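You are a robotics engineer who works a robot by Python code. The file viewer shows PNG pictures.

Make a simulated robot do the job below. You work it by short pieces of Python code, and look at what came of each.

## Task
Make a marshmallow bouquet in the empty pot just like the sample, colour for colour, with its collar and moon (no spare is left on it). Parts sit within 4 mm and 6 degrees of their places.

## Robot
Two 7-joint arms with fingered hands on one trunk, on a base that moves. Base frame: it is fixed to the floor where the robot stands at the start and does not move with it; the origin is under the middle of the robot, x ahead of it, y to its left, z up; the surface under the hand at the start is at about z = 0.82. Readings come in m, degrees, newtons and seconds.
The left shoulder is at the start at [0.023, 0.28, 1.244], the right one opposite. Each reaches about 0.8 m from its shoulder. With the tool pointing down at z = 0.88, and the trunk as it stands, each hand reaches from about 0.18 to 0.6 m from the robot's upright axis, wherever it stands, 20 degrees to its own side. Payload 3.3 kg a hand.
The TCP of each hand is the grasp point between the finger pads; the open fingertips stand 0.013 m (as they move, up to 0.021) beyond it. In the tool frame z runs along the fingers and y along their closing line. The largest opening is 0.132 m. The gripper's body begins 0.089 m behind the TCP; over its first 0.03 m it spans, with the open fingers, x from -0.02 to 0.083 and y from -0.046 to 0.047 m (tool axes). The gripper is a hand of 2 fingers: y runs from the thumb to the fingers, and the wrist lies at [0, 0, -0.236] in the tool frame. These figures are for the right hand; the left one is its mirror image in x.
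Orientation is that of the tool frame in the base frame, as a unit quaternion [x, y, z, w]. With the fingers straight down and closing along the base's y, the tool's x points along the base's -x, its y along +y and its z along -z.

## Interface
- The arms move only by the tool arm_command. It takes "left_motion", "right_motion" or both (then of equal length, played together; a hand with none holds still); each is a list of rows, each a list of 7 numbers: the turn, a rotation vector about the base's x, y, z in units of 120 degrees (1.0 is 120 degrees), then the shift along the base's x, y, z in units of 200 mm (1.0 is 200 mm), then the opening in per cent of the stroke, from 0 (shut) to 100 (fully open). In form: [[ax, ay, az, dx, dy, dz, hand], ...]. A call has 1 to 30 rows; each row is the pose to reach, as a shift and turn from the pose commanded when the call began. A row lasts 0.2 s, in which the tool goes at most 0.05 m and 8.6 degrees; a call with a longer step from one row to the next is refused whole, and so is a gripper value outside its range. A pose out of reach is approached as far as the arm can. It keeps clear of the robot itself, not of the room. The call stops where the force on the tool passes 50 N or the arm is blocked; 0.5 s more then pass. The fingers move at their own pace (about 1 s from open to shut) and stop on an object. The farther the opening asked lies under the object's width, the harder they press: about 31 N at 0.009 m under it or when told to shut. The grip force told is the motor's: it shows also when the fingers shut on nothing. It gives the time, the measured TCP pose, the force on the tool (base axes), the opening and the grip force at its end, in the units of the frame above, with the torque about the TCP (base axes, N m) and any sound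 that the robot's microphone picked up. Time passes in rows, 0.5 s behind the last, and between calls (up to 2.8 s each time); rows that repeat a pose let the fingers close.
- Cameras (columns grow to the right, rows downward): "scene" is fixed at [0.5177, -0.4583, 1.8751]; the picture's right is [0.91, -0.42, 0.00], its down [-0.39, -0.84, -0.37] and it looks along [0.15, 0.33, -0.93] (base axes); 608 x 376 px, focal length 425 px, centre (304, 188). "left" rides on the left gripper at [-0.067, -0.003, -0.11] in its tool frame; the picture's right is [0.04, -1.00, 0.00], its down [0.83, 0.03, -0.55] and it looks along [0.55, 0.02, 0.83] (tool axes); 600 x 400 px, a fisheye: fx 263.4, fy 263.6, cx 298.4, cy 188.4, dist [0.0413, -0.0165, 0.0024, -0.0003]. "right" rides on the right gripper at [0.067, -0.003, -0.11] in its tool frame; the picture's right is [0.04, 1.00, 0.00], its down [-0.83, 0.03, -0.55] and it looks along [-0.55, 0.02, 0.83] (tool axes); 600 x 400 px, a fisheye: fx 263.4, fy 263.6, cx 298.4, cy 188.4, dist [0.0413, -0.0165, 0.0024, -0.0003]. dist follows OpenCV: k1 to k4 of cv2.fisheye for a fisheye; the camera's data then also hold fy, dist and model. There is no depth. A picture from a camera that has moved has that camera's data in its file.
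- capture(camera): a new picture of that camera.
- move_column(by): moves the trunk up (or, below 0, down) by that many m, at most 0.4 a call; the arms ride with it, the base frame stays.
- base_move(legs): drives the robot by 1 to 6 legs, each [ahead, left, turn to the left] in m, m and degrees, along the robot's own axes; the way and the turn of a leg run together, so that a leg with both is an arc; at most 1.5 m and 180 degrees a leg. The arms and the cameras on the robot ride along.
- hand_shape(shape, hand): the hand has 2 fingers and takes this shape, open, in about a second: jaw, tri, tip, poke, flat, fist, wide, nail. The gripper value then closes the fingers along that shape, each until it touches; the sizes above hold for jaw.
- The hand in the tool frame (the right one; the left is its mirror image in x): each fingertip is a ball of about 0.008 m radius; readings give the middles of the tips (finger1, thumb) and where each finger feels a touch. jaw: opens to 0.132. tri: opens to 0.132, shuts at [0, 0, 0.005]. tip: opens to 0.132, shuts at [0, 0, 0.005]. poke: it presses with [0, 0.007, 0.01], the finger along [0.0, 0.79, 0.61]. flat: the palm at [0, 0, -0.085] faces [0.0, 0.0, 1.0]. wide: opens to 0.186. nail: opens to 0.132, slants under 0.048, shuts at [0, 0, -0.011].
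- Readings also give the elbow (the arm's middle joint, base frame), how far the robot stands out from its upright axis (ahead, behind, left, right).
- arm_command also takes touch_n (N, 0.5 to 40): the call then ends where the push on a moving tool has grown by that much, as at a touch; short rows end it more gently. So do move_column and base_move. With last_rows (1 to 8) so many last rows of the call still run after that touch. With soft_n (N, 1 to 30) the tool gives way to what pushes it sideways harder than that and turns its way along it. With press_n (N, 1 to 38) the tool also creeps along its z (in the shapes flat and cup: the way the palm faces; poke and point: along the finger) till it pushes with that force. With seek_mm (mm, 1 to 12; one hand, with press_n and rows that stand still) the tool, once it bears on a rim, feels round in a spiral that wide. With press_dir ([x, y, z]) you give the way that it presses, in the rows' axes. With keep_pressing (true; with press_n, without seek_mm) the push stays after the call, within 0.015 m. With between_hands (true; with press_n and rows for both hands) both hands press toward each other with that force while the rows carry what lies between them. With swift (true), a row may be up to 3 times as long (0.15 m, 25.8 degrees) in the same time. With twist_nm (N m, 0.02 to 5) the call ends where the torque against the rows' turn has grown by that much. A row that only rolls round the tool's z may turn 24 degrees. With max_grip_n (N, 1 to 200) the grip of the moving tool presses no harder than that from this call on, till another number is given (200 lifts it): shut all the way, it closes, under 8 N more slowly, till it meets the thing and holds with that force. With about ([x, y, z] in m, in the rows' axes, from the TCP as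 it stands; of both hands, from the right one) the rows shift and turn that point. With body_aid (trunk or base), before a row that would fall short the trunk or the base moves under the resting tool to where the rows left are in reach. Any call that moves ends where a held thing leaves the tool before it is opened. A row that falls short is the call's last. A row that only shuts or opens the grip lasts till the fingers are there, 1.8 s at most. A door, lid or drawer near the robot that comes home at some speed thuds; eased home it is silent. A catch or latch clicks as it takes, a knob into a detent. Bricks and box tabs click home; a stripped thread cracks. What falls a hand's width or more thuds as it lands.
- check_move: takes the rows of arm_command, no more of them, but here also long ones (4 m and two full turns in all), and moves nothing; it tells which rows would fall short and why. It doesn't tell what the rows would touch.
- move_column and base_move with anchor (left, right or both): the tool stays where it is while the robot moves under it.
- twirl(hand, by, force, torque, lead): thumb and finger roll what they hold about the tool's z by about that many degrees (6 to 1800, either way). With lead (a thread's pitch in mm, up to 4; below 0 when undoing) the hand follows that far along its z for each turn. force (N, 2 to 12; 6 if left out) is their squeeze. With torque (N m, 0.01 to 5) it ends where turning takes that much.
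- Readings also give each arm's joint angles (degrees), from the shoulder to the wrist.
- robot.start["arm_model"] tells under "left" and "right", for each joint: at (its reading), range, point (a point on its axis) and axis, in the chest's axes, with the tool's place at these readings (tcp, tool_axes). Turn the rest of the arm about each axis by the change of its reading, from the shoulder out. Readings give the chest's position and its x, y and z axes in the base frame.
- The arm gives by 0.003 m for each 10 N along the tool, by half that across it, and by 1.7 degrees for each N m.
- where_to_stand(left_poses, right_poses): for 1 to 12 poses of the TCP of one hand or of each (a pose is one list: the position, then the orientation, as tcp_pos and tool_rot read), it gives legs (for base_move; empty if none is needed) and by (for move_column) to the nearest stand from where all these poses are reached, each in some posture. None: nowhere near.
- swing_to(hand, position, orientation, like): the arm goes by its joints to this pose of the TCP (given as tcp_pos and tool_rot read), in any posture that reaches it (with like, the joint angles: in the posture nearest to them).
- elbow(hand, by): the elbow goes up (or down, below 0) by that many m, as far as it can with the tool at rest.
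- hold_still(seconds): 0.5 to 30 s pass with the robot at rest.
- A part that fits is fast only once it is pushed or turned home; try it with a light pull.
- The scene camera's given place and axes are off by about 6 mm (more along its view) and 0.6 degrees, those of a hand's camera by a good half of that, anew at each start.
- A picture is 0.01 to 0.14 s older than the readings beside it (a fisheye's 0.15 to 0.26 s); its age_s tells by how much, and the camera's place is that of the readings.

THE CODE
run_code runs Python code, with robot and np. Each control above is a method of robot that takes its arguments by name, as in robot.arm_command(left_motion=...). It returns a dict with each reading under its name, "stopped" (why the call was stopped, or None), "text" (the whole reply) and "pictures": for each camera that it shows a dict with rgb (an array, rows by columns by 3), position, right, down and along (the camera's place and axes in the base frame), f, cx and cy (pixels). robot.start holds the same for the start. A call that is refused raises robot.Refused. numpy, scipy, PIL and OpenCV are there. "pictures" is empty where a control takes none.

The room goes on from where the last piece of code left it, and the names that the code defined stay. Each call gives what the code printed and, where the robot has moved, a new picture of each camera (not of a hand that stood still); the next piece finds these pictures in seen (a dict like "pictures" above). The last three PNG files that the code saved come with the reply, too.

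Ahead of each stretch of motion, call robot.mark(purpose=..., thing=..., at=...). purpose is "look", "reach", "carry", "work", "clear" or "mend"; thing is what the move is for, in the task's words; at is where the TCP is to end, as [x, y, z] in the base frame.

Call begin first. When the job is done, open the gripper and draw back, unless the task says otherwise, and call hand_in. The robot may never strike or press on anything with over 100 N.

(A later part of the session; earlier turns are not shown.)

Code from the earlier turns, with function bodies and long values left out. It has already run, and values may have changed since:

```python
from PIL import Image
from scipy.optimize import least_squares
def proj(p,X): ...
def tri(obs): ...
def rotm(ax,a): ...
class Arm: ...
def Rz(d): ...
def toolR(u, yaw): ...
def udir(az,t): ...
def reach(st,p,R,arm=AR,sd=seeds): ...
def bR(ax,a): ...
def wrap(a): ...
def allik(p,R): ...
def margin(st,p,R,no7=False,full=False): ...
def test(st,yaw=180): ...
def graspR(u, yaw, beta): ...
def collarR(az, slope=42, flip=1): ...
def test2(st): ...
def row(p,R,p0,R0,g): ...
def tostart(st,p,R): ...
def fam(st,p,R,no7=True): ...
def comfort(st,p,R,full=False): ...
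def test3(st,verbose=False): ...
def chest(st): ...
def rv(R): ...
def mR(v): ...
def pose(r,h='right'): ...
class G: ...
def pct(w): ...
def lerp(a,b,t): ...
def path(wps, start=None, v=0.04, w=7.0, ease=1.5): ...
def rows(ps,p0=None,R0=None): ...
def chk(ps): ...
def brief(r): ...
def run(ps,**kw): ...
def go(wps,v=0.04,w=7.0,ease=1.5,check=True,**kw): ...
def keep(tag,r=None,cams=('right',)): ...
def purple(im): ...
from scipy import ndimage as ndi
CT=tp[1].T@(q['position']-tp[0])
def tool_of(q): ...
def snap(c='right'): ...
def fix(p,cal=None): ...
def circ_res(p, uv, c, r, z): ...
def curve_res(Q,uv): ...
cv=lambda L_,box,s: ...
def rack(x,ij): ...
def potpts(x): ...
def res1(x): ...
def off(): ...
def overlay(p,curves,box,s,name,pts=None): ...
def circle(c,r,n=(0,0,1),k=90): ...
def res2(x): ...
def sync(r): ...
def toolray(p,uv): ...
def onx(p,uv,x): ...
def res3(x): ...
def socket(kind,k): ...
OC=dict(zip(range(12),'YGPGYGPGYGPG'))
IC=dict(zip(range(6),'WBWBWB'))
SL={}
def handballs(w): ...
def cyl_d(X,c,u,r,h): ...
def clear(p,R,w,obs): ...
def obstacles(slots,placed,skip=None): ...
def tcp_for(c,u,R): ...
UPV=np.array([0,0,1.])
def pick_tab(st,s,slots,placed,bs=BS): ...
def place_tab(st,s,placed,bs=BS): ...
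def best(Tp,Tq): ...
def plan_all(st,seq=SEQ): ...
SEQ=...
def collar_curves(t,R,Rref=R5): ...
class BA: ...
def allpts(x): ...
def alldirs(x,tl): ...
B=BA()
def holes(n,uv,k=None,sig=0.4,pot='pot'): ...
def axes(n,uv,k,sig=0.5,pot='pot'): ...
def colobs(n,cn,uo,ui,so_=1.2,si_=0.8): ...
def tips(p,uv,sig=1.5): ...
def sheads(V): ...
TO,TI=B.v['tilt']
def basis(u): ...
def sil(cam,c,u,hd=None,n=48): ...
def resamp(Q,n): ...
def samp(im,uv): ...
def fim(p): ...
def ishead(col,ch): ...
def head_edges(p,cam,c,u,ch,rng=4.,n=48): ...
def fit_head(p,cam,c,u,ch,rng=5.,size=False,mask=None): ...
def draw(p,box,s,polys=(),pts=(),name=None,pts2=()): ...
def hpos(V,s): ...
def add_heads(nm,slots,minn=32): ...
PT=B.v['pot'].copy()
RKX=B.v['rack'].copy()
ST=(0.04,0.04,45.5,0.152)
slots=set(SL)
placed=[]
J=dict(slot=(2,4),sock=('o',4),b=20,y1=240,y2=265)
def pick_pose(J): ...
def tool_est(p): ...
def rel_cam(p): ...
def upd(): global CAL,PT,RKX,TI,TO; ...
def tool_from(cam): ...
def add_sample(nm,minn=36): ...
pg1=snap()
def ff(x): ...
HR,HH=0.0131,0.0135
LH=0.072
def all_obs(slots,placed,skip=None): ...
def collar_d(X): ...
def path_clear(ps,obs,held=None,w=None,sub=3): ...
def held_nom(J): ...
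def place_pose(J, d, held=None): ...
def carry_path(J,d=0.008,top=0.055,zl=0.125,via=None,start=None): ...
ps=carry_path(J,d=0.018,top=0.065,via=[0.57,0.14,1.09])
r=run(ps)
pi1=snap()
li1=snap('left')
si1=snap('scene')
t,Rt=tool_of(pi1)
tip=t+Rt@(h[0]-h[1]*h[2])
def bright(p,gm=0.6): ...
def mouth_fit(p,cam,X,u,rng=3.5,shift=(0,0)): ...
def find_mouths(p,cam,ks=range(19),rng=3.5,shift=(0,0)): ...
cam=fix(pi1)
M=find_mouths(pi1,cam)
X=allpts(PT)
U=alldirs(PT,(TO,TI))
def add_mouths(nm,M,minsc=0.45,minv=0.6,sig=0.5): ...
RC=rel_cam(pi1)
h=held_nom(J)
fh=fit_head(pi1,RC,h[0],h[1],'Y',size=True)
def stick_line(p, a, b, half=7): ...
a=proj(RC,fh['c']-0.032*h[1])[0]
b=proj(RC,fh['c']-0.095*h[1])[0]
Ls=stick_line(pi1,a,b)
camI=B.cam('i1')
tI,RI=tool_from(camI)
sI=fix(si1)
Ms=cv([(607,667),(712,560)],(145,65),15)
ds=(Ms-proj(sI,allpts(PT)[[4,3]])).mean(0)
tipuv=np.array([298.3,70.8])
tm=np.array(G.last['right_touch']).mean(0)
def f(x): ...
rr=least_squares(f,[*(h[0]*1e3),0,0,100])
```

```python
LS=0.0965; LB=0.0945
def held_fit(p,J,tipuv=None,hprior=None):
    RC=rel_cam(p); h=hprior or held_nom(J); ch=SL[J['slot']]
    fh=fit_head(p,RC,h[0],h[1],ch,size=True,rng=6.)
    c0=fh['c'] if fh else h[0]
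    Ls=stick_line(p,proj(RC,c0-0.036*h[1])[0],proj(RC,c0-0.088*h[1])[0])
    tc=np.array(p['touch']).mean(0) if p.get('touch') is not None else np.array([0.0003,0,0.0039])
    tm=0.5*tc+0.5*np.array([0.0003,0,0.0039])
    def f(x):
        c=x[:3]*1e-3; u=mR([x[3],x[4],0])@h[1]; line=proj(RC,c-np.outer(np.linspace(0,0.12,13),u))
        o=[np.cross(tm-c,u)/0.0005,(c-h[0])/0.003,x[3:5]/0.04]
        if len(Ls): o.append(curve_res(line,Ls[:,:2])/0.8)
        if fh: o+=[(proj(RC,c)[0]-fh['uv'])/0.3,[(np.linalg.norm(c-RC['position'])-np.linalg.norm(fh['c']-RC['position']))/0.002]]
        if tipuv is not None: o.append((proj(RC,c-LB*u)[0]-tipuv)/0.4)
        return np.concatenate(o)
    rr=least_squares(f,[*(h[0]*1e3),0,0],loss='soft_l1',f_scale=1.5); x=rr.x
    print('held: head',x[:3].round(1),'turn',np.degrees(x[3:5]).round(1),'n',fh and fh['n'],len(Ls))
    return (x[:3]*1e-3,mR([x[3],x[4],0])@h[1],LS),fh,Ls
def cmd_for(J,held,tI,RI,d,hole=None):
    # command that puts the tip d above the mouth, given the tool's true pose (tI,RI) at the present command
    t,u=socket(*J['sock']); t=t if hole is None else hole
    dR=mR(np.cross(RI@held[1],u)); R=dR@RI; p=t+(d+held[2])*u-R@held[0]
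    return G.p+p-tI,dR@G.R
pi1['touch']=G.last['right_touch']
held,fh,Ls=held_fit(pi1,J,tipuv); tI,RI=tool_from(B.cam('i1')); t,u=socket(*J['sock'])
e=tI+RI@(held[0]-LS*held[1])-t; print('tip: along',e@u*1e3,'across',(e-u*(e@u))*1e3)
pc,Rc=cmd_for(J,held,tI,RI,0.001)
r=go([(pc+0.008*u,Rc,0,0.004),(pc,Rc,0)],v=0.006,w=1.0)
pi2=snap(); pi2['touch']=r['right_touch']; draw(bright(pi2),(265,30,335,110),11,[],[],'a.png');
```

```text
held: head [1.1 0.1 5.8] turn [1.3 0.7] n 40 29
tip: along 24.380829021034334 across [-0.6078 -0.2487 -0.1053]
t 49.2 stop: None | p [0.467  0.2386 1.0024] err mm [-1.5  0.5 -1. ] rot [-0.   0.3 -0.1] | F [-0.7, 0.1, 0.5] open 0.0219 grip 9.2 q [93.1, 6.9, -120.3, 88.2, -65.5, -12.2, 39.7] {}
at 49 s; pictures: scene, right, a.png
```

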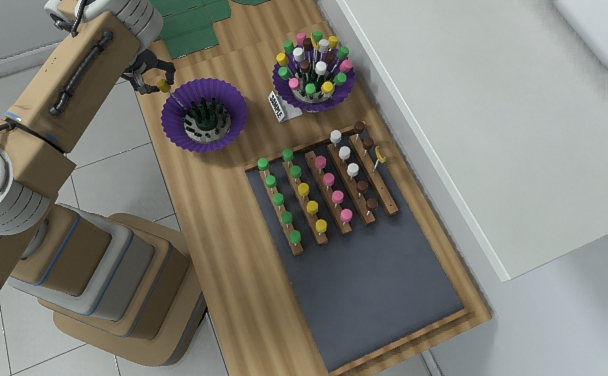

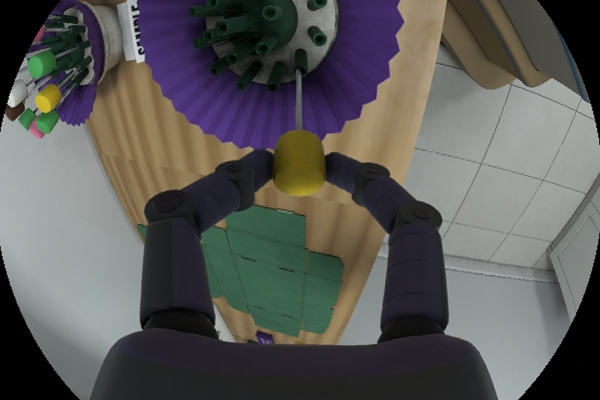

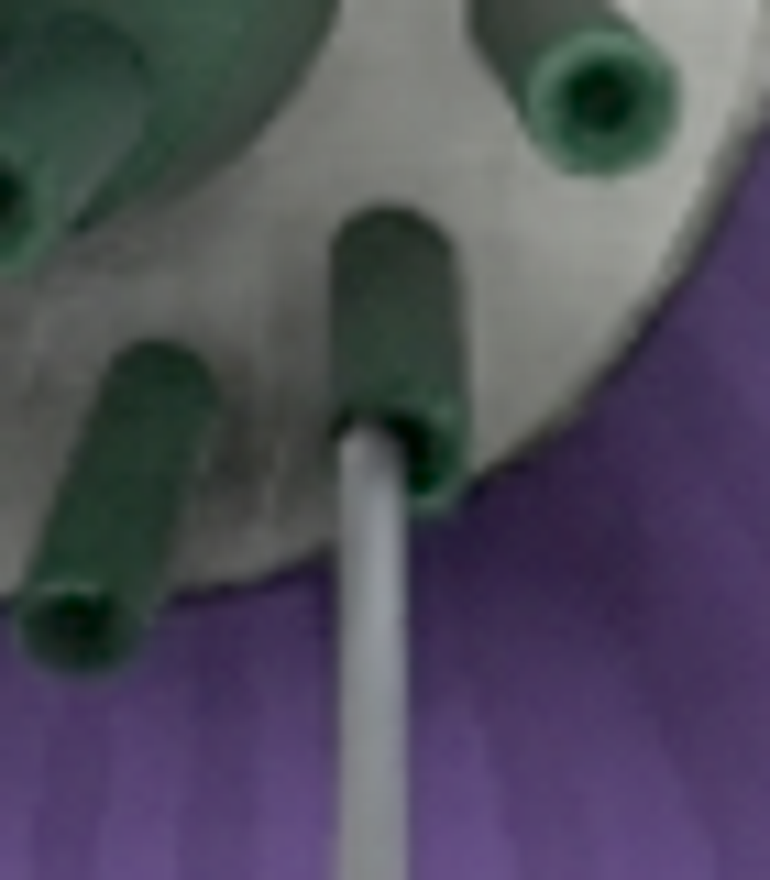

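```python
cam=fix(pi2); M=find_mouths(pi2,cam,[k for k in range(19) if k!=4],rng=4.5)
print({k:(m[2].tolist(),round(m[1],2)) for k,m in M.items()})
B.pic('i2',pi2); print(add_mouths('i2',M)); holes('i2',cv([(403,457)],(265,30),11),[4],0.4); upd(); B.show('n_i2')
tI,RI=tool_from(B.cam('i2')); print('tool-cmd',(tI-G.p)*1e3,np.degrees(rv(RI@G.R.T)))
t1_,R1_=tool_from(B.cam('i1')); print('before',(t1_-pi1['cmd'][0])*1e3,np.degrees(rv(R1_@pi1['cmd'][1].T)))
t,u=socket(*J['sock']); e=tI+RI@(held[0]-LS*held[1])-t; print('tip: along',e@u*1e3,'across',(e-u*(e@u))*1e3,'in tool',RI.T@(e-u*(e@u))*1e3)
lat=-(e-u*(e@u)); p0_=G.p.copy(); R0_=G.R.copy()
ps=[(p0_+lat,R0_,0),(p0_+lat-0.001*u,R0_,0)]+[(p0_+lat-d*u,R0_,0) for d in np.arange(0.004,0.0321,0.004)]
r=run(ps,touch_n=3.0); print('travel',(tI-pose(r)[0])@u*1e3,'F along',np.array(r['right_contact_force'])@u,r['right_touch']); print(r['text'][:300])
pi3=snap(); draw(bright(pi3),(230,30,370,210),6,[],[],'a.png');
```

```text
{0: ([1.75, 0.75], np.float64(0.09)), 1: ([1.5, 1.5], np.float64(0.4)), 2: ([1.75, 0.25], np.float64(0.45)), 3: ([1.25, 1.25], np.float64(0.59)), 5: ([1.0, 1.0], np.float64(1.03)), 11: ([2.25, 0.25], np.float64(0.16)), 12: ([2.0, 0.75], np.float64(0.66)), 13: ([2.5, 1.0], np.float64(0.89)), 14: ([2.0, 1.0], np.float64(0.79)), 15: ([2.0, 1.75], np.float64(0.63)), 18: ([2.75, 1.0], np.float64(0.92))}
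[2, 3, 5, 12, 13, 14, 15, 18]
n_i2 [-0.0006 -0.0001 -0.0008  0.0013 -0.0006 -0.0017] +- [0.0005 0.0005 0.0005 0.0021 0.0021 0.0022]
tool-cmd [-0.9177 -0.0977  0.9436] [0.0941 0.1559 0.1112]
before [-3.0635  0.5869  0.922 ] [0.3367 0.1596 0.0052]
tip: along 0.3439423473113478 across [ 1.9147 -0.7165  0.7518] in tool [ 0.5887 -2.0806 -0.2629]
t 51.9 stop: stopped in row 10 (right hand): the force on the tool changed by as much as was asked; the commanded pose now lies on the row's line, as far along as the tool got | p [0.4726 0.2331 0.9784] err mm [0. 0. 0.] rot [0. 0. 0.] | F [-0.3, 1.3, 0.6] open 0.0224 grip 8.7 q [89.8, 7.4, -121.9, 86.1, -62.8, -14.6, 37.6] {}
travel 26.653270001948677 F along 0.9752856962540045 [[0.0015, 0.0129, 0.004], [-0.0001, -0.013, 0.0046]]
t: 51.9
left_tcp_pos: [0.2124, 0.4881, 1.2344]
left_tool_rot: [-0.387, 0.922, -0.001, 0.0]
left_contact_force: [-0.7, 0.0, -0.7]
left_wrist_torque: [-0.02, 0.0, 0.06]
left_opening: 0.1317
left_gripper_force: 0.0
left_shape: jaw
left_fingertips: [[-0.0005, 0.0745, 0.0048], [-0.0004, -0.0752, 0.0044]]
at 52 s; pictures: scene, right, a.png
```

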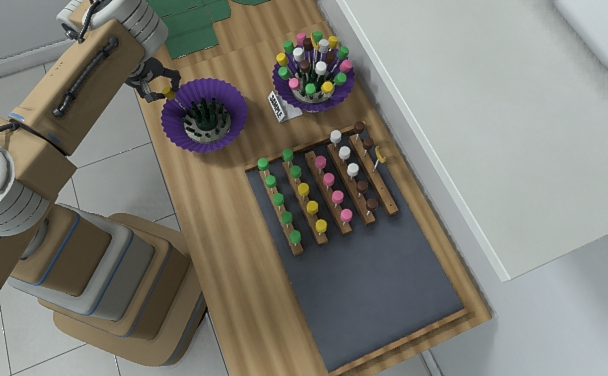

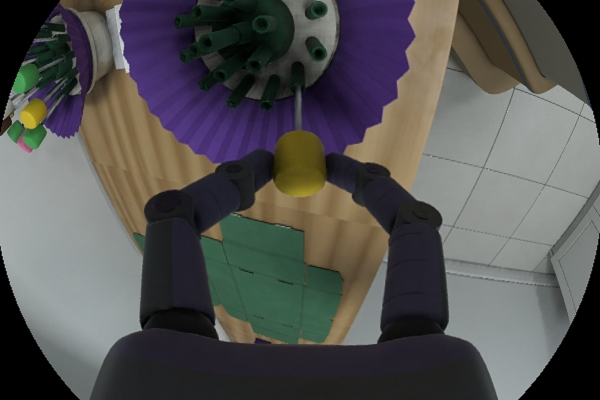

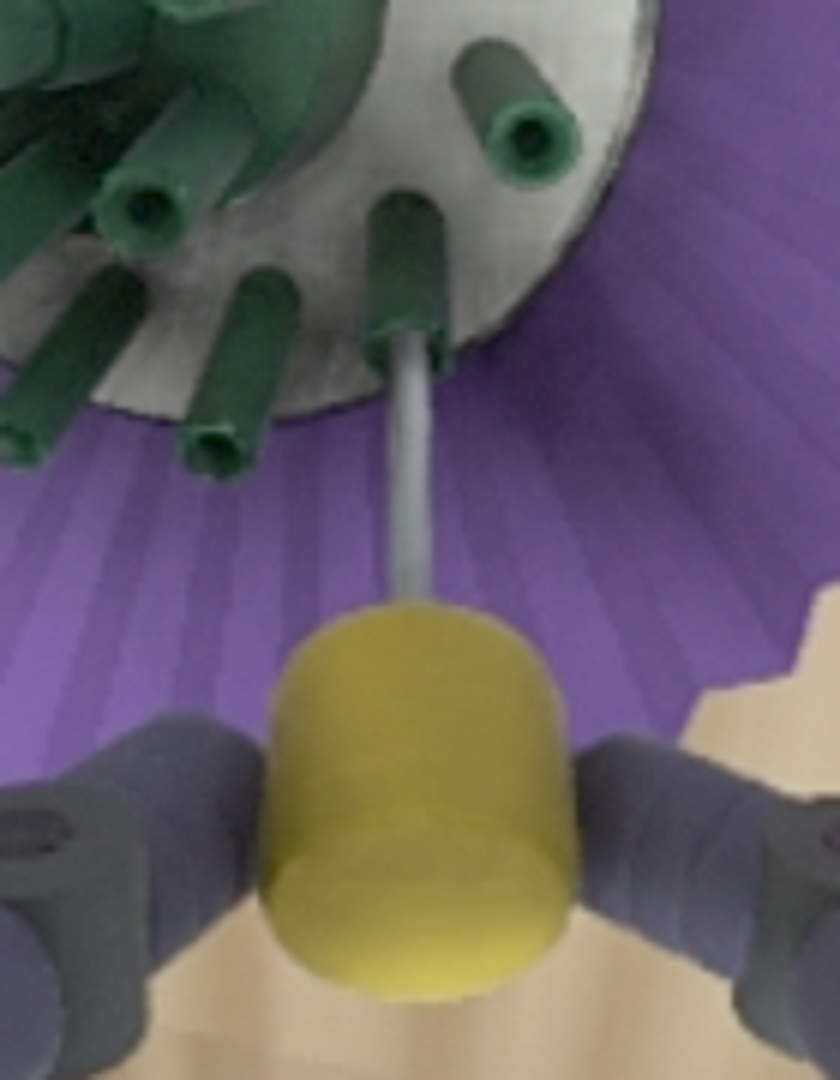

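```python
def locate(p,nm,skip=(),rng=4.5,show=True):
    cam=fix(p); ks=[k for k in range(19) if k not in skip]; M=find_mouths(p,cam,ks,rng=rng)
    good=np.array([m[2] for m in M.values() if m[1]>0.5 and m[3]>0.55])
    sh=np.median(good,0) if len(good) else np.zeros(2)
    M=find_mouths(p,cam,ks,rng=1.75,shift=sh)
    M={k:m for k,m in M.items() if np.abs(m[2]-sh).max()<1.6}
    B.pic(nm,p); used=add_mouths(nm,M,minv=0.55)
    if show: print('mouths',used,'shift',sh)
    return M,used
pi3['touch']=r['right_touch']
M,used=locate(pi3,'i3',skip=[4]); upd(); tI,RI=tool_from(B.cam('i3')); t,u=socket(*J['sock'])
RC=rel_cam(pi3); fh=fit_head(pi3,RC,held[0],held[1],'Y',size=True); print(fh['c']*1e3,held[0]*1e3, fh['uv'],proj(RC,held[0]))
e=tI+RI@held[0]-t; print('head over mouth',e@u*1e3,'across',(e-u*(e@u))*1e3); B.show('samp','pot','tilt')
```

```text
mouths [3, 5, 6, 12, 13, 14, 15, 17, 18] shift [1.375 2.125]
[1.9063 0.1851 4.1013] [1.1208 0.0569 5.7636] [299.1719 163.3142] [[298.8495 163.121 ]]
head over mouth 70.71979338642906 across [-0.6659  0.2159 -0.2519]
samp [ 0.8429  0.1628 88.2645  0.0718] +- [0.001  0.0009 0.2143 0.0006]
pot [ 0.533   0.1737 15.7006  0.0561  0.9081  0.0262  0.9306  0.9509] +- [0.0005 0.0005 0.1114 0.0001 0.0007 0.0001 0.0007 0.0007]
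tilt [21.8778 10.7362] +- [0.2369 0.2705]
at 52 s; pictures: none, as the robot has not moved
```

```python
def release(J,w=0.035,d=0.04):
    t,u=socket(*J['sock']); p0,R0=G.p.copy(),G.R.copy(); g=pct(w)
    robot.mark(purpose='clear',thing=NAME[SL[J['slot']]],at=(p0+d*u).tolist())
    ps=[(p0,R0,g)]+path([(p0+d*u,R0,g)],start=(p0,R0,g),v=0.018)
    r=run(ps); slots.discard(J['slot']); placed.append(J['sock']); return r
NAME=dict(G='green marshmallow',Y='yellow marshmallow',P='pink marshmallow',W='white marshmallow',B='brown marshmallow')
r=release(J)
pr=snap(); cam=fix(pr); t,u=socket(*J['sock']); draw(bright(pr,0.7),(180,0,420,200),4.5,[sil(cam,t+LH*u,u)],[],'a.png');
def plan_rest(seq,slots,placed,st):
    slots=set(slots); placed=list(placed)
    for s,k in seq:
        assert SL[k]==(OC if s[0]=='o' else IC)[s[1]]
        b=best(pick_tab(st,k,slots,placed),place_tab(st,s,placed))
        print(s,k,SL[k],np.round(b,1).tolist() if b else None); slots.discard(k); placed.append(s)
BS=(0,10,20,30,38)
plan_rest(SEQ[1:],slots,placed,ST)
```

```text
t 53.9 stop: None | p [0.461  0.2452 1.0165] err mm [-0.9  1.7  1. ] rot [0. 0. 0.] | F [-0.5, 0.2, 0.0] open 0.0351 grip 0.1 q [94.1, 6.3, -118.3, 88.6, -67.7, -11.5, 40.5] {}
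('o', 3) (1, 4) G [88.1, 38.0, 270.0, 240.0, 22.0, 22.0, 8.1, 6.6]
('o', 2) (2, 3) P [79.3, 30.0, 230.0, 220.0, 24.0, 18.0, 5.7, 3.4]
('o', 1) (1, 3) G [83.9, 38.0, 270.0, 270.0, 20.0, 25.0, 8.1, 4.0]
('o', 5) (0, 4) G [91.5, 20.0, 300.0, 290.0, 23.0, 23.0, 14.1, 8.6]
('o', 6) (2, 2) P [85.1, 10.0, 250.0, 260.0, 22.0, 14.0, 8.1, 24.0]
('o', 7) (0, 3) G [85.5, 38.0, 300.0, 300.0, 18.0, 22.0, 6.9, 27.9]
('o', 0) (1, 2) Y [87.2, 30.0, 290.0, 260.0, 20.0, 25.0, 16.7, 12.2]
('o', 8) (1, 1) Y [89.2, 20.0, 300.0, 300.0, 19.0, 28.0, 9.4, 15.7]
('o', 11) (0, 2) G [82.2, 38.0, 300.0, 280.0, 16.0, 25.0, 6.9, 24.6]
('o', 9) (0, 1) G [82.8, 38.0, 300.0, 310.0, 16.0, 32.0, 6.9, 7.2]
('o', 10) (2, 1) P [92.2, 10.0, 250.0, 250.0, 21.0, 36.0, 12.2, 10.7]
('i', 0) (3, 4) W [86.0, 38.0, 150.0, 210.0, 22.0, 26.0, 8.1, 17.5]
('i', 2) (3, 3) W [85.4, 30.0, 230.0, 240.0, 19.0, 22.0, 5.7, 6.0]
('i', 1) (3, 1) B [67.9, 30.0, 130.0, 190.0, 19.0, 14.0, 4.2, 3.6]
('i', 4) (3, 2) W [88.4, 20.0, 190.0, 190.0, 24.0, 18.0, 34.4, 6.5]
('i', 3) (3, 0) B [83.3, 20.0, 190.0, 300.0, 20.0, 28.0, 38.2, 5.8]
at 54 s; pictures: scene, right, a.png
```

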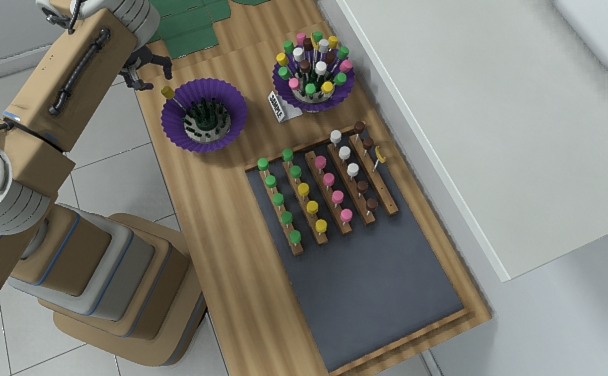

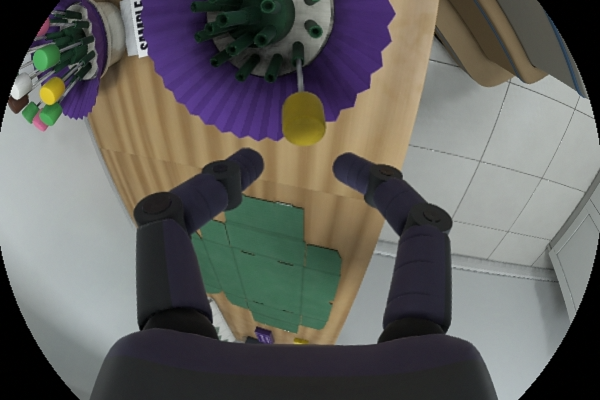

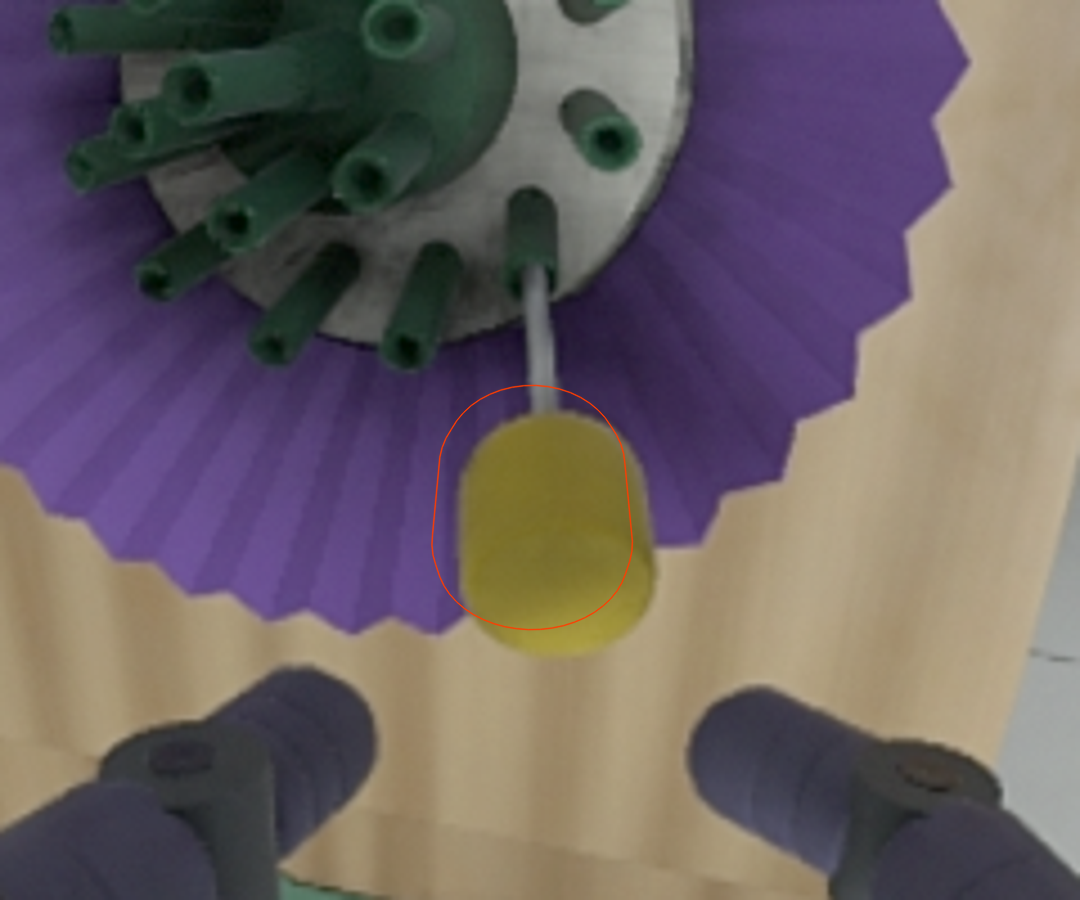

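```python
B.add('slean',[0.,0.],[3,3])
def sheads(V):
    x=V['pot'].copy(); x[:3]=V['samp'][:3]; U0=alldirs(x,V['tilt']); U=alldirs(x,V['tilt']+V['slean'])
    return allpts(x)-0.012*U0+(V['samp'][3]+0.012)*U
B.obs=[((d+['slean'] if 'samp' in d else d),f,t) for d,f,t in B.obs]
# more views of the sample
B.pic('g1',pg1); print(add_heads('g1',slots),add_sample('g1',30),add_sample('i1',30),add_sample('i2',30),add_sample('i3',30))
M,used=locate(pr,'r1',skip=[4]); upd(); upd(); B.show('samp','slean','tilt','pot')
t,u=socket('o',4); sr=snap('scene'); lr=snap('left')
fr=fit_head(pr,B.cam('r1'),t+LH*u,u,'Y',size=True,rng=8.); fs=fit_head(sr,fix(sr),t+LH*u,u,'Y',rng=3.)
X,e_=tri([(B.cam('r1'),fr['uv']),(fix(sr),fs['uv']-ds)]); print(e_)
for Y in (fr['c'],X):
    e=Y-t; az=PT[2]+120; print('along',e@u*1e3,'outward',e@udir(az,TO+90)*1e3,'tangent',e@udir(az+90,90)*1e3)
draw(bright(pg1,0.8),(205,180,405,345),5.5,[proj(B.cam('g1'),np.array([a,b])) for a,b in zip(sheads(B.v),allpts(np.r_[B.v['samp'][:3],PT[3:]]))],[],'a.png');
```

```text
4 3 3 3 2
mouths [2, 3, 5, 12, 13, 14, 18] shift [0. 2.]
samp [ 0.8434  0.1642 88.2637  0.0705] +- [0.0008 0.0007 0.1975 0.0005]
slean [1.3521 1.2271] +- [0.2731 0.4744]
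tilt [21.1519 10.1577] +- [0.2177 0.3837]
pot [ 0.5325  0.1736 15.7242  0.0559  0.9089  0.0261  0.9313  0.9515] +- [0.0005 0.0004 0.1049 0.0001 0.0007 0.0001 0.0006 0.0006]
[array([ 0.3, -0.3]), array([ 0. , -0.1])]
along 73.18222402832686 outward 4.54455225728125 tangent 0.9686753448642135
along 68.19131242838964 outward 7.222978573327727 tangent -1.6458439841961214
at 54 s; pictures: a.png
```

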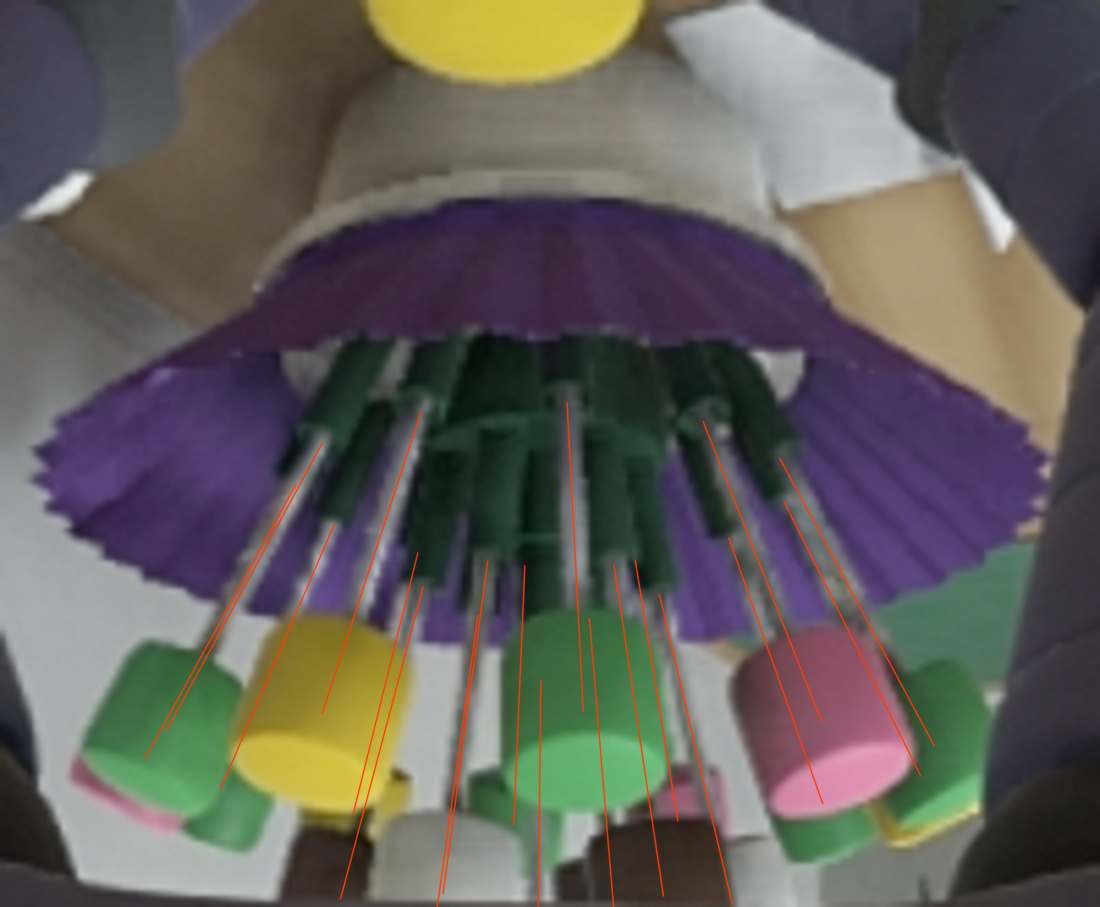

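```python
LH=0.0705; TOs,TIs=22.0,11.0
def socket(kind,k):
    if kind=='o': az=PT[2]+30*k; return np.r_[PT[:2]+PT[3]*udir(az,90)[:2],PT[4]],udir(az,TOs)
    if kind=='i': az=PT[2]+60*k; return np.r_[PT[:2]+PT[5]*udir(az,90)[:2],PT[6]],udir(az,TIs)
    return np.r_[PT[:2],PT[7]],np.array([0,0,1.])
def obstacles(slots,placed,skip=None):
    o=[(rack(RKX,[s])[0],UPV,HR,HH) for s in slots if s!=skip]
    if 'moon' not in placed: o.append((rack(RKX,[(4,2)])[0]+[0,0,0.033],udir(RKX[5],90),0.024,0.004))
    for s in placed:
        if s!='moon':
            t,u=socket(*s); u2=udir(PT[2]+(30 if s[0]=='o' else 60)*s[1],(TOs if s[0]=='o' else TIs)+3); o.append((t-0.012*u+(LH+0.012)*u2,u2,HR,HH))
    return o
def sight(J):
    # clearance of the camera's line of sight to the mouth
    p,R=place_pose(J,0.006); t,u=socket(*J['sock']); cpos=p+R@CT; X=t+0.003*u+np.outer(np.linspace(0.04,1,60),cpos-t)
    obs=obstacles([],placed)
    for k in range(19):
        m=allpts(PT)[k]; uu=alldirs(PT,(TO,TI))[k]
        if np.linalg.norm(m-t)>0.005: obs.append((m-0.015*uu,uu,0.005,0.015))
    for s in placed:
        tt,uu=socket(*s); obs.append((tt+LH/2*uu,uu,0.002,LH/2))
    return min(min(cyl_d(X,*o).min() for o in obs),collar_d(X).min())
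def yaw_now(): x=G.R[:,1]; return (np.degrees(np.arctan2(x[1],x[0]))+90)%360
def options(sock,slot,n=6,bs=(0,10,20,30,38)):
    Tp=pick_tab(ST,slot,slots,placed,bs); Tq=place_tab(ST,sock,placed,bs); y0=yaw_now(); o=[]
    vis={k:sight(dict(slot=slot,sock=sock,b=k[0],y1=200,y2=k[1])) for k,v in Tq.items() if v[0]>0}
    for ka,a in Tp.items():
        for kb,b in Tq.items():
            if ka[0]==kb[0] and kb in vis:
                o.append((min(a[0],22)+min(b[0],22)+2*min(a[0],b[0],12)+1500*min(a[1],0.009)+2000*min(b[1],0.008)+2500*min(vis[kb],0.005)-0.06*abs(ka[1]-kb[1])-0.04*abs(ka[1]-y0)-0.22*ka[0],ka[0],int(ka[1]),int(kb[1]),round(a[0]),round(b[0]),round(a[1]*1e3,1),round(b[1]*1e3,1),round(vis[kb]*1e3,1)))
    o.sort(reverse=True)
    for x in o[:n]: print(sock,slot,np.round(x,1).tolist())
    assert SL[slot]==(OC if sock[0]=='o' else IC)[sock[1]] and slot in slots and sock not in placed
    return dict(slot=slot,sock=sock,b=o[0][1],y1=o[0][2],y2=o[0][3])
def reach_path(J,via=None,hov=0.034,up=0.075):
    c,R,pg=pick_pose(J); g=pct(0.039); wp=[]
    for f_,v_ in (via or []): wp.append((np.array(v_),mR(f_*rv(R@G.R.T))@G.R,g,0.07))
    d=G.p-pg; d[2]=0; d/=np.linalg.norm(d)
    return path(wp+[(pg+0.012*d+[0,0,up],R,g,0.035),(pg+[0,0,hov],R,g,0,0.022)],v=0.044,w=7.5)
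def show_plan(ps,held=None,skip=None,start=None):
    c=path_clear(ps if start is None else (start,ps),all_obs(slots,placed,skip),held); print(len(ps),'rows; hand',c[0].tolist(),('' if held is None else 'stick %s'%c[1].tolist())); 
    return c
J=options(('o',3),(1,4))
ps=reach_path(J,via=[(0.15,[0.485,0.2,1.05])]); show_plan(ps); print(chk(ps))
```

```text
('o', 3) (1, 4) [97.2, 20.0, 280.0, 240.0, 26.0, 16.0, 10.7, 9.8, 11.9]
('o', 3) (1, 4) [96.3, 30.0, 280.0, 240.0, 22.0, 21.0, 12.2, 6.4, 11.5]
('o', 3) (1, 4) [96.2, 20.0, 290.0, 240.0, 28.0, 16.0, 15.8, 9.8, 11.9]
('o', 3) (1, 4) [95.9, 30.0, 280.0, 230.0, 22.0, 18.0, 12.2, 12.3, 5.5]
('o', 3) (1, 4) [95.8, 20.0, 240.0, 240.0, 20.0, 16.0, 8.4, 9.8, 11.9]
('o', 3) (1, 4) [95.6, 20.0, 230.0, 240.0, 20.0, 16.0, 9.5, 9.8, 11.9]
12 rows; hand [21, 25, 42, 69, 77, 89, 85, 68, 56, 38, 22, 18] 
every row is in reach
at 54 s; pictures: scene
```

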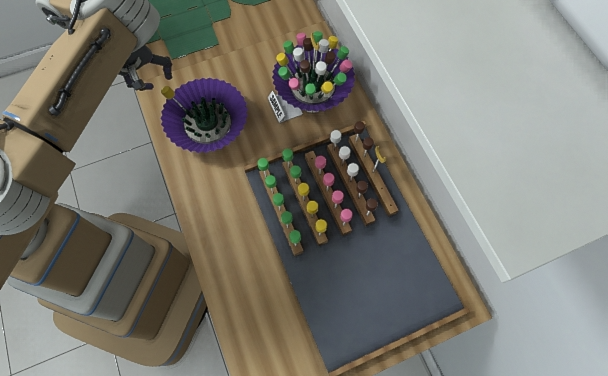

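```python
G.n=10
def newname(t): G.n+=1; return t+str(G.n)
def local_solve(nm):
    B.solve(it=4,hold=[n for n in B.v if n!='n_'+nm and not (n[0]=='h' and n[1:].isdigit())])
def guarded(ps,held=None,skip=None,minh=6,mins=8,tail=2,**kw):
    c=show_plan(ps,held,skip)
    if c[0].min()<minh or (held is not None and c[1].min()<mins): raise RuntimeError('too close')
    t=chk(ps)
    if 'every row' not in t: raise RuntimeError(t)
    return run(ps,**kw)
def reach_(J,via=None,**kw):
    c,R,pg=pick_pose(J); ps=reach_path(J,via,**kw); robot.mark(purpose='reach',thing=NAME[SL[J['slot']]],at=pg.tolist())
    return guarded(ps)
def grasp(J,force=9):
    p=snap(); nm=newname('H'); B.pic(nm,p); n=add_heads(nm,slots); 
    f=fit_head(p,B.cam(nm),hpos(B.v,J['slot']),UPV,SL[J['slot']]); upd()
    t,Rt=tool_from(B.cam(nm)); c,R,pg=pick_pose(J); pg=pg+0.001*R[:,2]
    print('heads',n,'target n',f and f['n'],'resid px',f and (proj(B.cam(nm),c)[0]-f['uv']).round(2),'tool-cmd',((t-G.p)*1e3).round(1))
    if f is None or f['n']<24 or np.linalg.norm(t-G.p)>0.007 or np.abs(proj(B.cam(nm),c)[0]-f['uv']).max()>1.5: raise RuntimeError('look first')
    tg=G.p+pg-t
    ps=path([(np.r_[tg[:2],G.p[2]-0.012],G.R,G.g,0.008),(tg,G.R,G.g)],v=0.013)+[(tg,G.R,0)]
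    r=run(ps,max_grip_n=force); print('touch',r.get('right_touch'))
    if not (0.019<r['right_opening']<0.027): raise RuntimeError('grip?')
    J['pg']=snap(); return r
J.update(y1=240,y2=240)
r=reach_(J,via=[(0.15,[0.485,0.2,1.05])]); r=grasp(J)
ps=carry_path(J,d=0.006,top=0.055,via=[0.59,0.13,1.075]); show_plan(ps,held_nom(J),J['slot']); print(chk(ps))
```

```text
12 rows; hand [21, 25, 40, 65, 73, 83, 83, 69, 55, 38, 22, 18] 
t 57.3 stop: None | p [ 0.6806 -0.029   0.9648] err mm [-0.1  0.8 -1.8] rot [ 0.  -0.1  0. ] | F [0.1, -0.3, -0.3] open 0.039 grip 0.2 q [88.1, 71.4, -124.7, 88.4, -33.3, -0.7, 2.6] {}
heads 7 target n 46 resid px [0.04 0.07] tool-cmd [-0.  -0.6 -0.6]
t 60.1 stop: None | p [ 0.6781 -0.0288  0.9328] err mm [-2.3  0.1  0.1] rot [-0.1  0.1  0.1] | F [-1.2, 0.9, -1.3] open 0.0225 grip 9.0 q [81.5, 68.1, -124.8, 83.9, -26.9, -0.1, 2.7] {}
touch [[-0.0007, 0.0133, 0.0047], [0.0007, -0.0127, 0.0051]]
17 rows; hand [12, 17, 25, 35, 59, 90, 99, 99, 99, 99, 99, 78, 61, 58, 43, 30, 26] stick [21, 21, 22, 31, 32, 37, 43, 51, 46, 45, 41, 21, 19, 28, 26, 26, 23]
every row is in reach
at 60 s; pictures: scene, right
```

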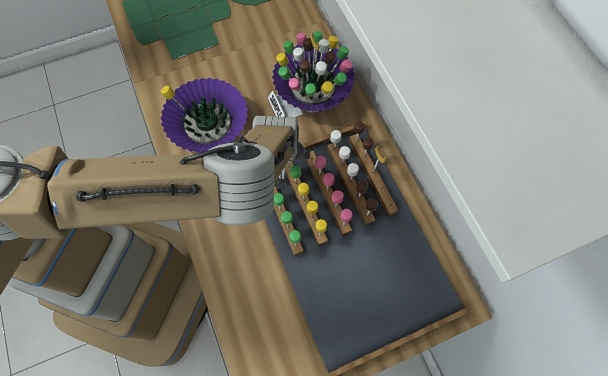

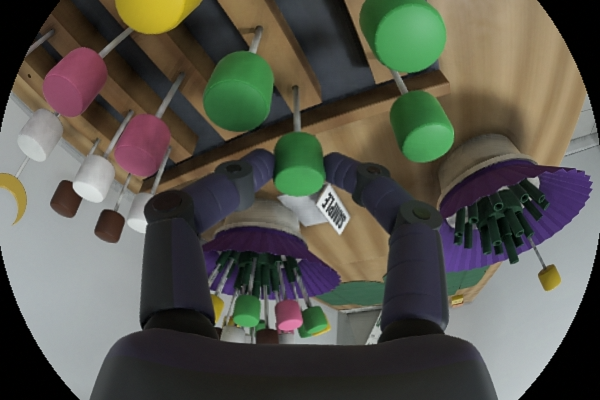

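```python
def sidx(s): return 18 if s in ('moon',('c',0)) else (s[1] if s[0]=='o' else 12+s[1])
def carry(J,via=None,d=0.012,top=0.055,zl=0.125):
    ps=carry_path(J,d=d,top=top,via=via,zl=zl); robot.mark(purpose='carry',thing=NAME[SL[J['slot']]],at=place_pose(J,-0.026)[0].tolist())
    return guarded(ps,held_nom(J),J['slot'])
def find_tip(p,held):
    RC=rel_cam(p); s=np.arange(0.070,0.112,0.0002); uv=proj(RC,held[0]-np.outer(s,held[1])); im=fim(p)
    V=sum(samp(im,uv+[dx,0]) for dx in (-1,0,1))/3; g=np.linalg.norm(ndi.gaussian_filter1d(V,5,axis=0,order=1),axis=1)*np.exp(-((s-0.0985)/0.007)**2/2); i=g.argmax()
    d=uv[-1]-uv[0]; d/=np.linalg.norm(d); dist=np.linalg.norm(held[0]-LB*held[1]-RC['position'])
    return uv[i]-d*(0.0021/dist*263),g[i]
def aim(J,tipuv=None,mouth=None,again=False):
    k=sidx(J['sock'])
    if not again:
        p=snap(); p['touch']=G.last.get('right_touch'); nm=newname('I'); J['p'],J['nm']=p,nm
        J['M'],used=locate(p,nm,skip=[sidx(s) for s in placed])
    p,nm=J['p'],J['nm']
    if mouth is not None: holes(nm,np.array([mouth]),[k],0.25)
    upd()
    held,fh,Ls=held_fit(p,J)
    if tipuv is None: tipuv,q=find_tip(p,held); print('tip',tipuv.round(2),round(q,2))
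    held,fh,Ls=held_fit(p,J,tipuv)
    cam=B.cam(nm); tI,RI=tool_from(cam); t,u=socket(*J['sock']); e=tI+RI@(held[0]-LS*held[1])-t
    print('tool-cmd',((tI-G.p)*1e3).round(1),'tip along %.1f'%(e@u*1e3),'across(tool)',(RI.T@(e-u*(e@u))*1e3).round(1),'mouth resid',(J['M'][k][0]-proj(cam,t)[0]).round(2) if k in J['M'] else None)
    J.update(held=held,tI=tI,RI=RI,along=e@u); RC=rel_cam(p); m=proj(cam,t)[0]
    x0,y0=int(m[0])-32,max(0,int(m[1])-28); a=draw(bright(p),(x0,y0,x0+64,y0+72),10,[proj(cam,circle(t,0.005,u,30))],[],None,[proj(RC,held[0]-LB*held[1])[0],m,proj(RC,held[0]-0.07*held[1])[0]])
    b=draw(bright(p,0.7),(190,0,410,216),720/216,[sil(RC,held[0],held[1])],[],None,proj(cam,allpts(PT)).clip(-50,700))
    Image.fromarray(np.concatenate([a,b[:720]],1)).save('a.png')
r=carry(J,via=[0.59,0.13,1.075]); aim(J)
# lean of the first stick, from two hand views
B.pic('g2',J['pg']); add_heads('g2',slots-{J['slot']}); add_sample('g2',30); upd(); t,u=socket('o',4)
f1=fit_head(J['pg'],B.cam('g2'),t+LH*u,u,'Y',rng=6.); X,e_=tri([(B.cam('r1'),fr['uv']),(B.cam('g2'),f1['uv'])]); e=X-t; az=PT[2]+120
print(e_,'along',e@u*1e3,'outward',e@udir(az,TOs+90)*1e3,'tangent',e@udir(az+90,90)*1e3); B.show('slean','tilt','samp')
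```

```text
17 rows; hand [12, 17, 24, 35, 57, 88, 99, 99, 99, 99, 99, 82, 63, 60, 47, 34, 30] stick [21, 21, 22, 30, 32, 36, 43, 49, 48, 45, 45, 25, 20, 29, 26, 26, 26]
t 64.6 stop: None | p [0.505  0.2672 1.0122] err mm [ 0.1 -0.2 -2.4] rot [-0.   0.  -0.1] | F [-0.4, -0.5, -0.6] open 0.0214 grip 8.9 q [92.2, -4.9, -124.9, 57.7, -69.5, 6.3, 48.0] {}
mouths [2, 3, 13, 14, 18] shift [ 0.   -1.75]
held: head [ 0.6 -0.2  6.2] turn [ 1.7 -0.1] n 29 29
tip [296.9   72.45] 6.84
held: head [ 0.7 -0.2  6.2] turn [1.7 0.4] n 29 29
tool-cmd [-0.9 -1.  -0.6] tip along 10.0 across(tool) [ 0.6 -1.8 -0.2] mouth resid [0.19 0.09]
[array([ 0.4, -0.2]), array([-0.2,  0.2])] along 68.99401712116793 outward 5.824023221400239 tangent -1.1898061122270938
slean [1.4863 1.2848] +- [0.2634 0.473 ]
tilt [21.0868 10.1426] +- [0.213  0.3829]
samp [ 0.8427  0.1639 88.2715  0.0703] +- [0.0007 0.0007 0.1944 0.0004]
at 65 s; pictures: scene, right, a.png
```

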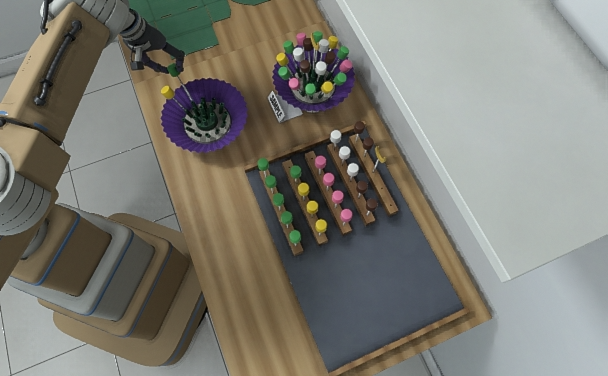

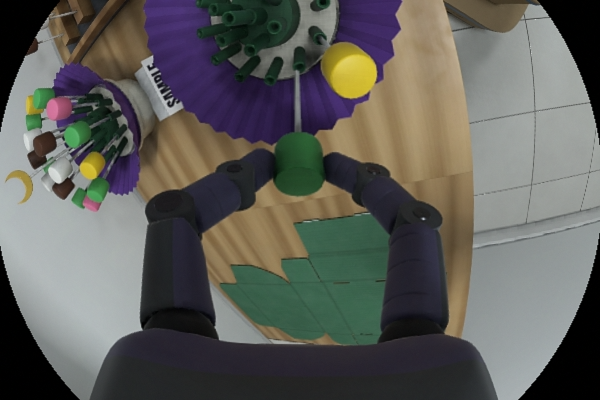

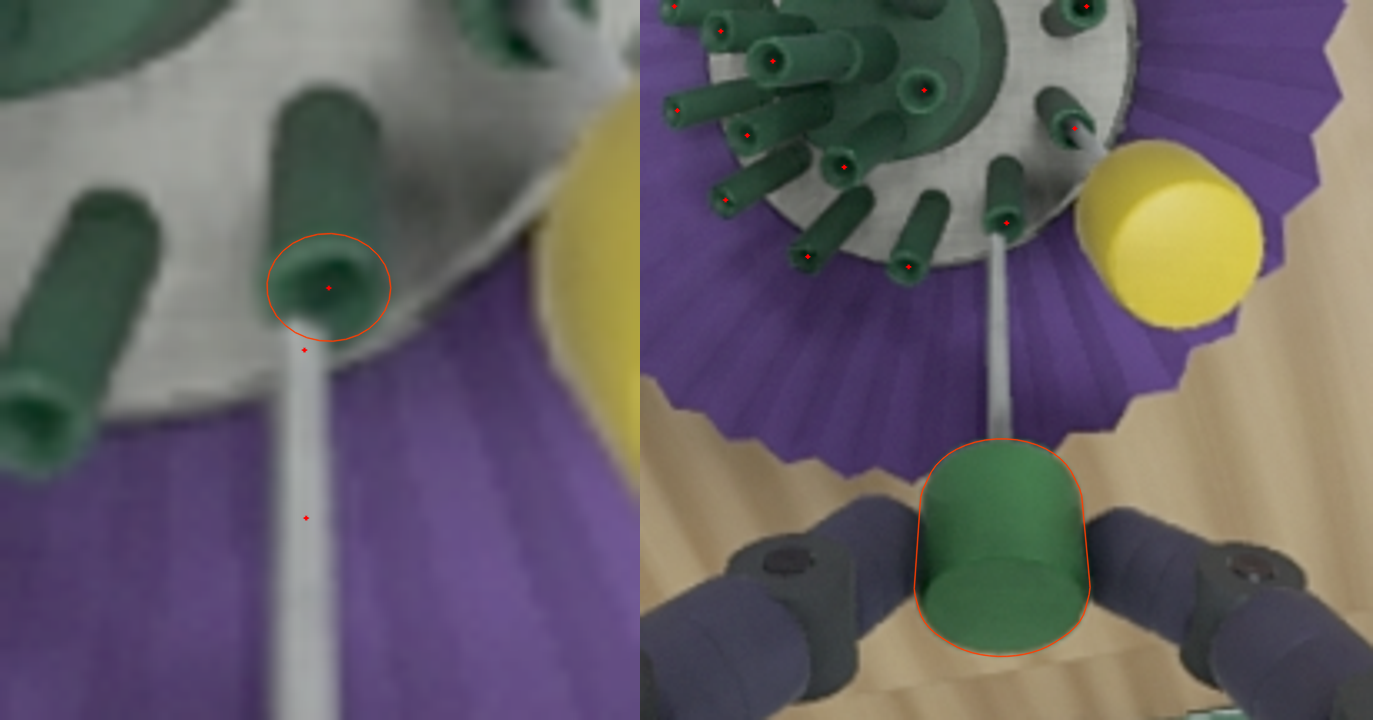

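```python
def insert(J,touch=8,adj=(0,0,0),deep=0.033):
    t,u=socket(*J['sock']); held,tI,RI=J['held'],J['tI'],J['RI']; a=J['along']
    p1_,R1_=cmd_for(J,held,tI,RI,0.0); p1_=p1_+RI@np.array(adj)
    ds=[max(0.004,a-0.004),0.002]+list(-np.arange(0.002,deep+1e-6,0.004))
    p0=pose(G.last)[0]
    r=run([(p1_+d*u,R1_,0) for d in ds],touch_n=touch)
    dep=(p0-pose(r)[0])@u-a; J['depth']=dep
    print('depth %.1f'%(dep*1e3),'F along %.1f'%(np.array(r['right_contact_force'])@u),r.get('right_touch')); return r
def seat(J,name='b.png'):
    p=snap(); nm=newname('S'); M,used=locate(p,nm,skip=[sidx(s) for s in placed+[J['sock']]]); upd(); cam=B.cam(nm); tI,RI=tool_from(cam); t,u=socket(*J['sock']); RC=rel_cam(p); held=J['held']
    fh=fit_head(p,RC,held[0],held[1],SL[J['slot']]); c=fh['c'] if fh else held[0]
    e=tI+RI@c-t; print('head over mouth %.1f'%(e@u*1e3),'across',((e-u*(e@u))*1e3).round(1),'slip',((c-held[0])*1e3).round(1))
    draw(bright(p,0.7),(190,0,410,216),4,[sil(cam,t+LH*u,u)],[],name,proj(cam,allpts(PT)).clip(-50,700)); return e@u
r=insert(J,touch=8,adj=(0,-0.0004,0)); print(r['text'][r['text'].find('right_tcp'):]); seat(J)
```

```text
t 66.9 stop: None | p [0.5078 0.2539 0.9803] err mm [-2.2  1.2  2.5] rot [-0.1 -0.4 -0.3] | F [-1.2, 1.8, 6.3] open 0.0217 grip 9.0 q [88.3, -2.0, -125.3, 59.1, -65.8, 2.5, 48.3] {}
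depth 24.7 F along 6.6 [[0.0001, 0.0128, 0.0051], [0.0006, -0.0129, 0.0055]]
right_tcp_pos: [0.5078, 0.2539, 0.9803]
right_tool_rot: [-0.511, 0.849, -0.088, 0.1]
right_contact_force: [-1.2, 1.8, 6.3]
right_wrist_torque: [0.01, 0.0, 0.02]
right_opening: 0.0217
right_gripper_force: 9.0
right_shape: jaw
right_fingertips: [[0.0002, 0.0172, 0.0048], [0.0003, -0.0185, 0.0042]]
right_touch: [[0.0001, 0.0128, 0.0051], [0.0006, -0.0129, 0.0055]]
right_joint angles: [88.3, -2.0, -125.3, 59.1, -65.8, 2.5, 48.3]
right_elbow: [0.4348, 0.0865, 1.3718]
right joints allow a turn about the tool's z of: [150.0, -230.0]
trunk travel left (down, up): [-0.679, 0.082]
robot x, y, heading: [0.0399, 0.0393, 45.5]
stands out: [0.531, 0.3, 0.4, 0.341]
chest position: [0.0438, 0.0428, 1.3961]
chest axes: [[0.7018, 0.7123, -0.0052], [-0.7124, 0.7018, -0.0011], [0.0029, 0.0044, 1.0]]
mouths [5, 12, 13, 14, 17, 18] shift [2.    2.375]
head over mouth 71.4 across [ 0.6 -0.4  0.2] slip [-0.5  0.1 -0.3]
at 67 s; pictures: scene, right, b.png
```

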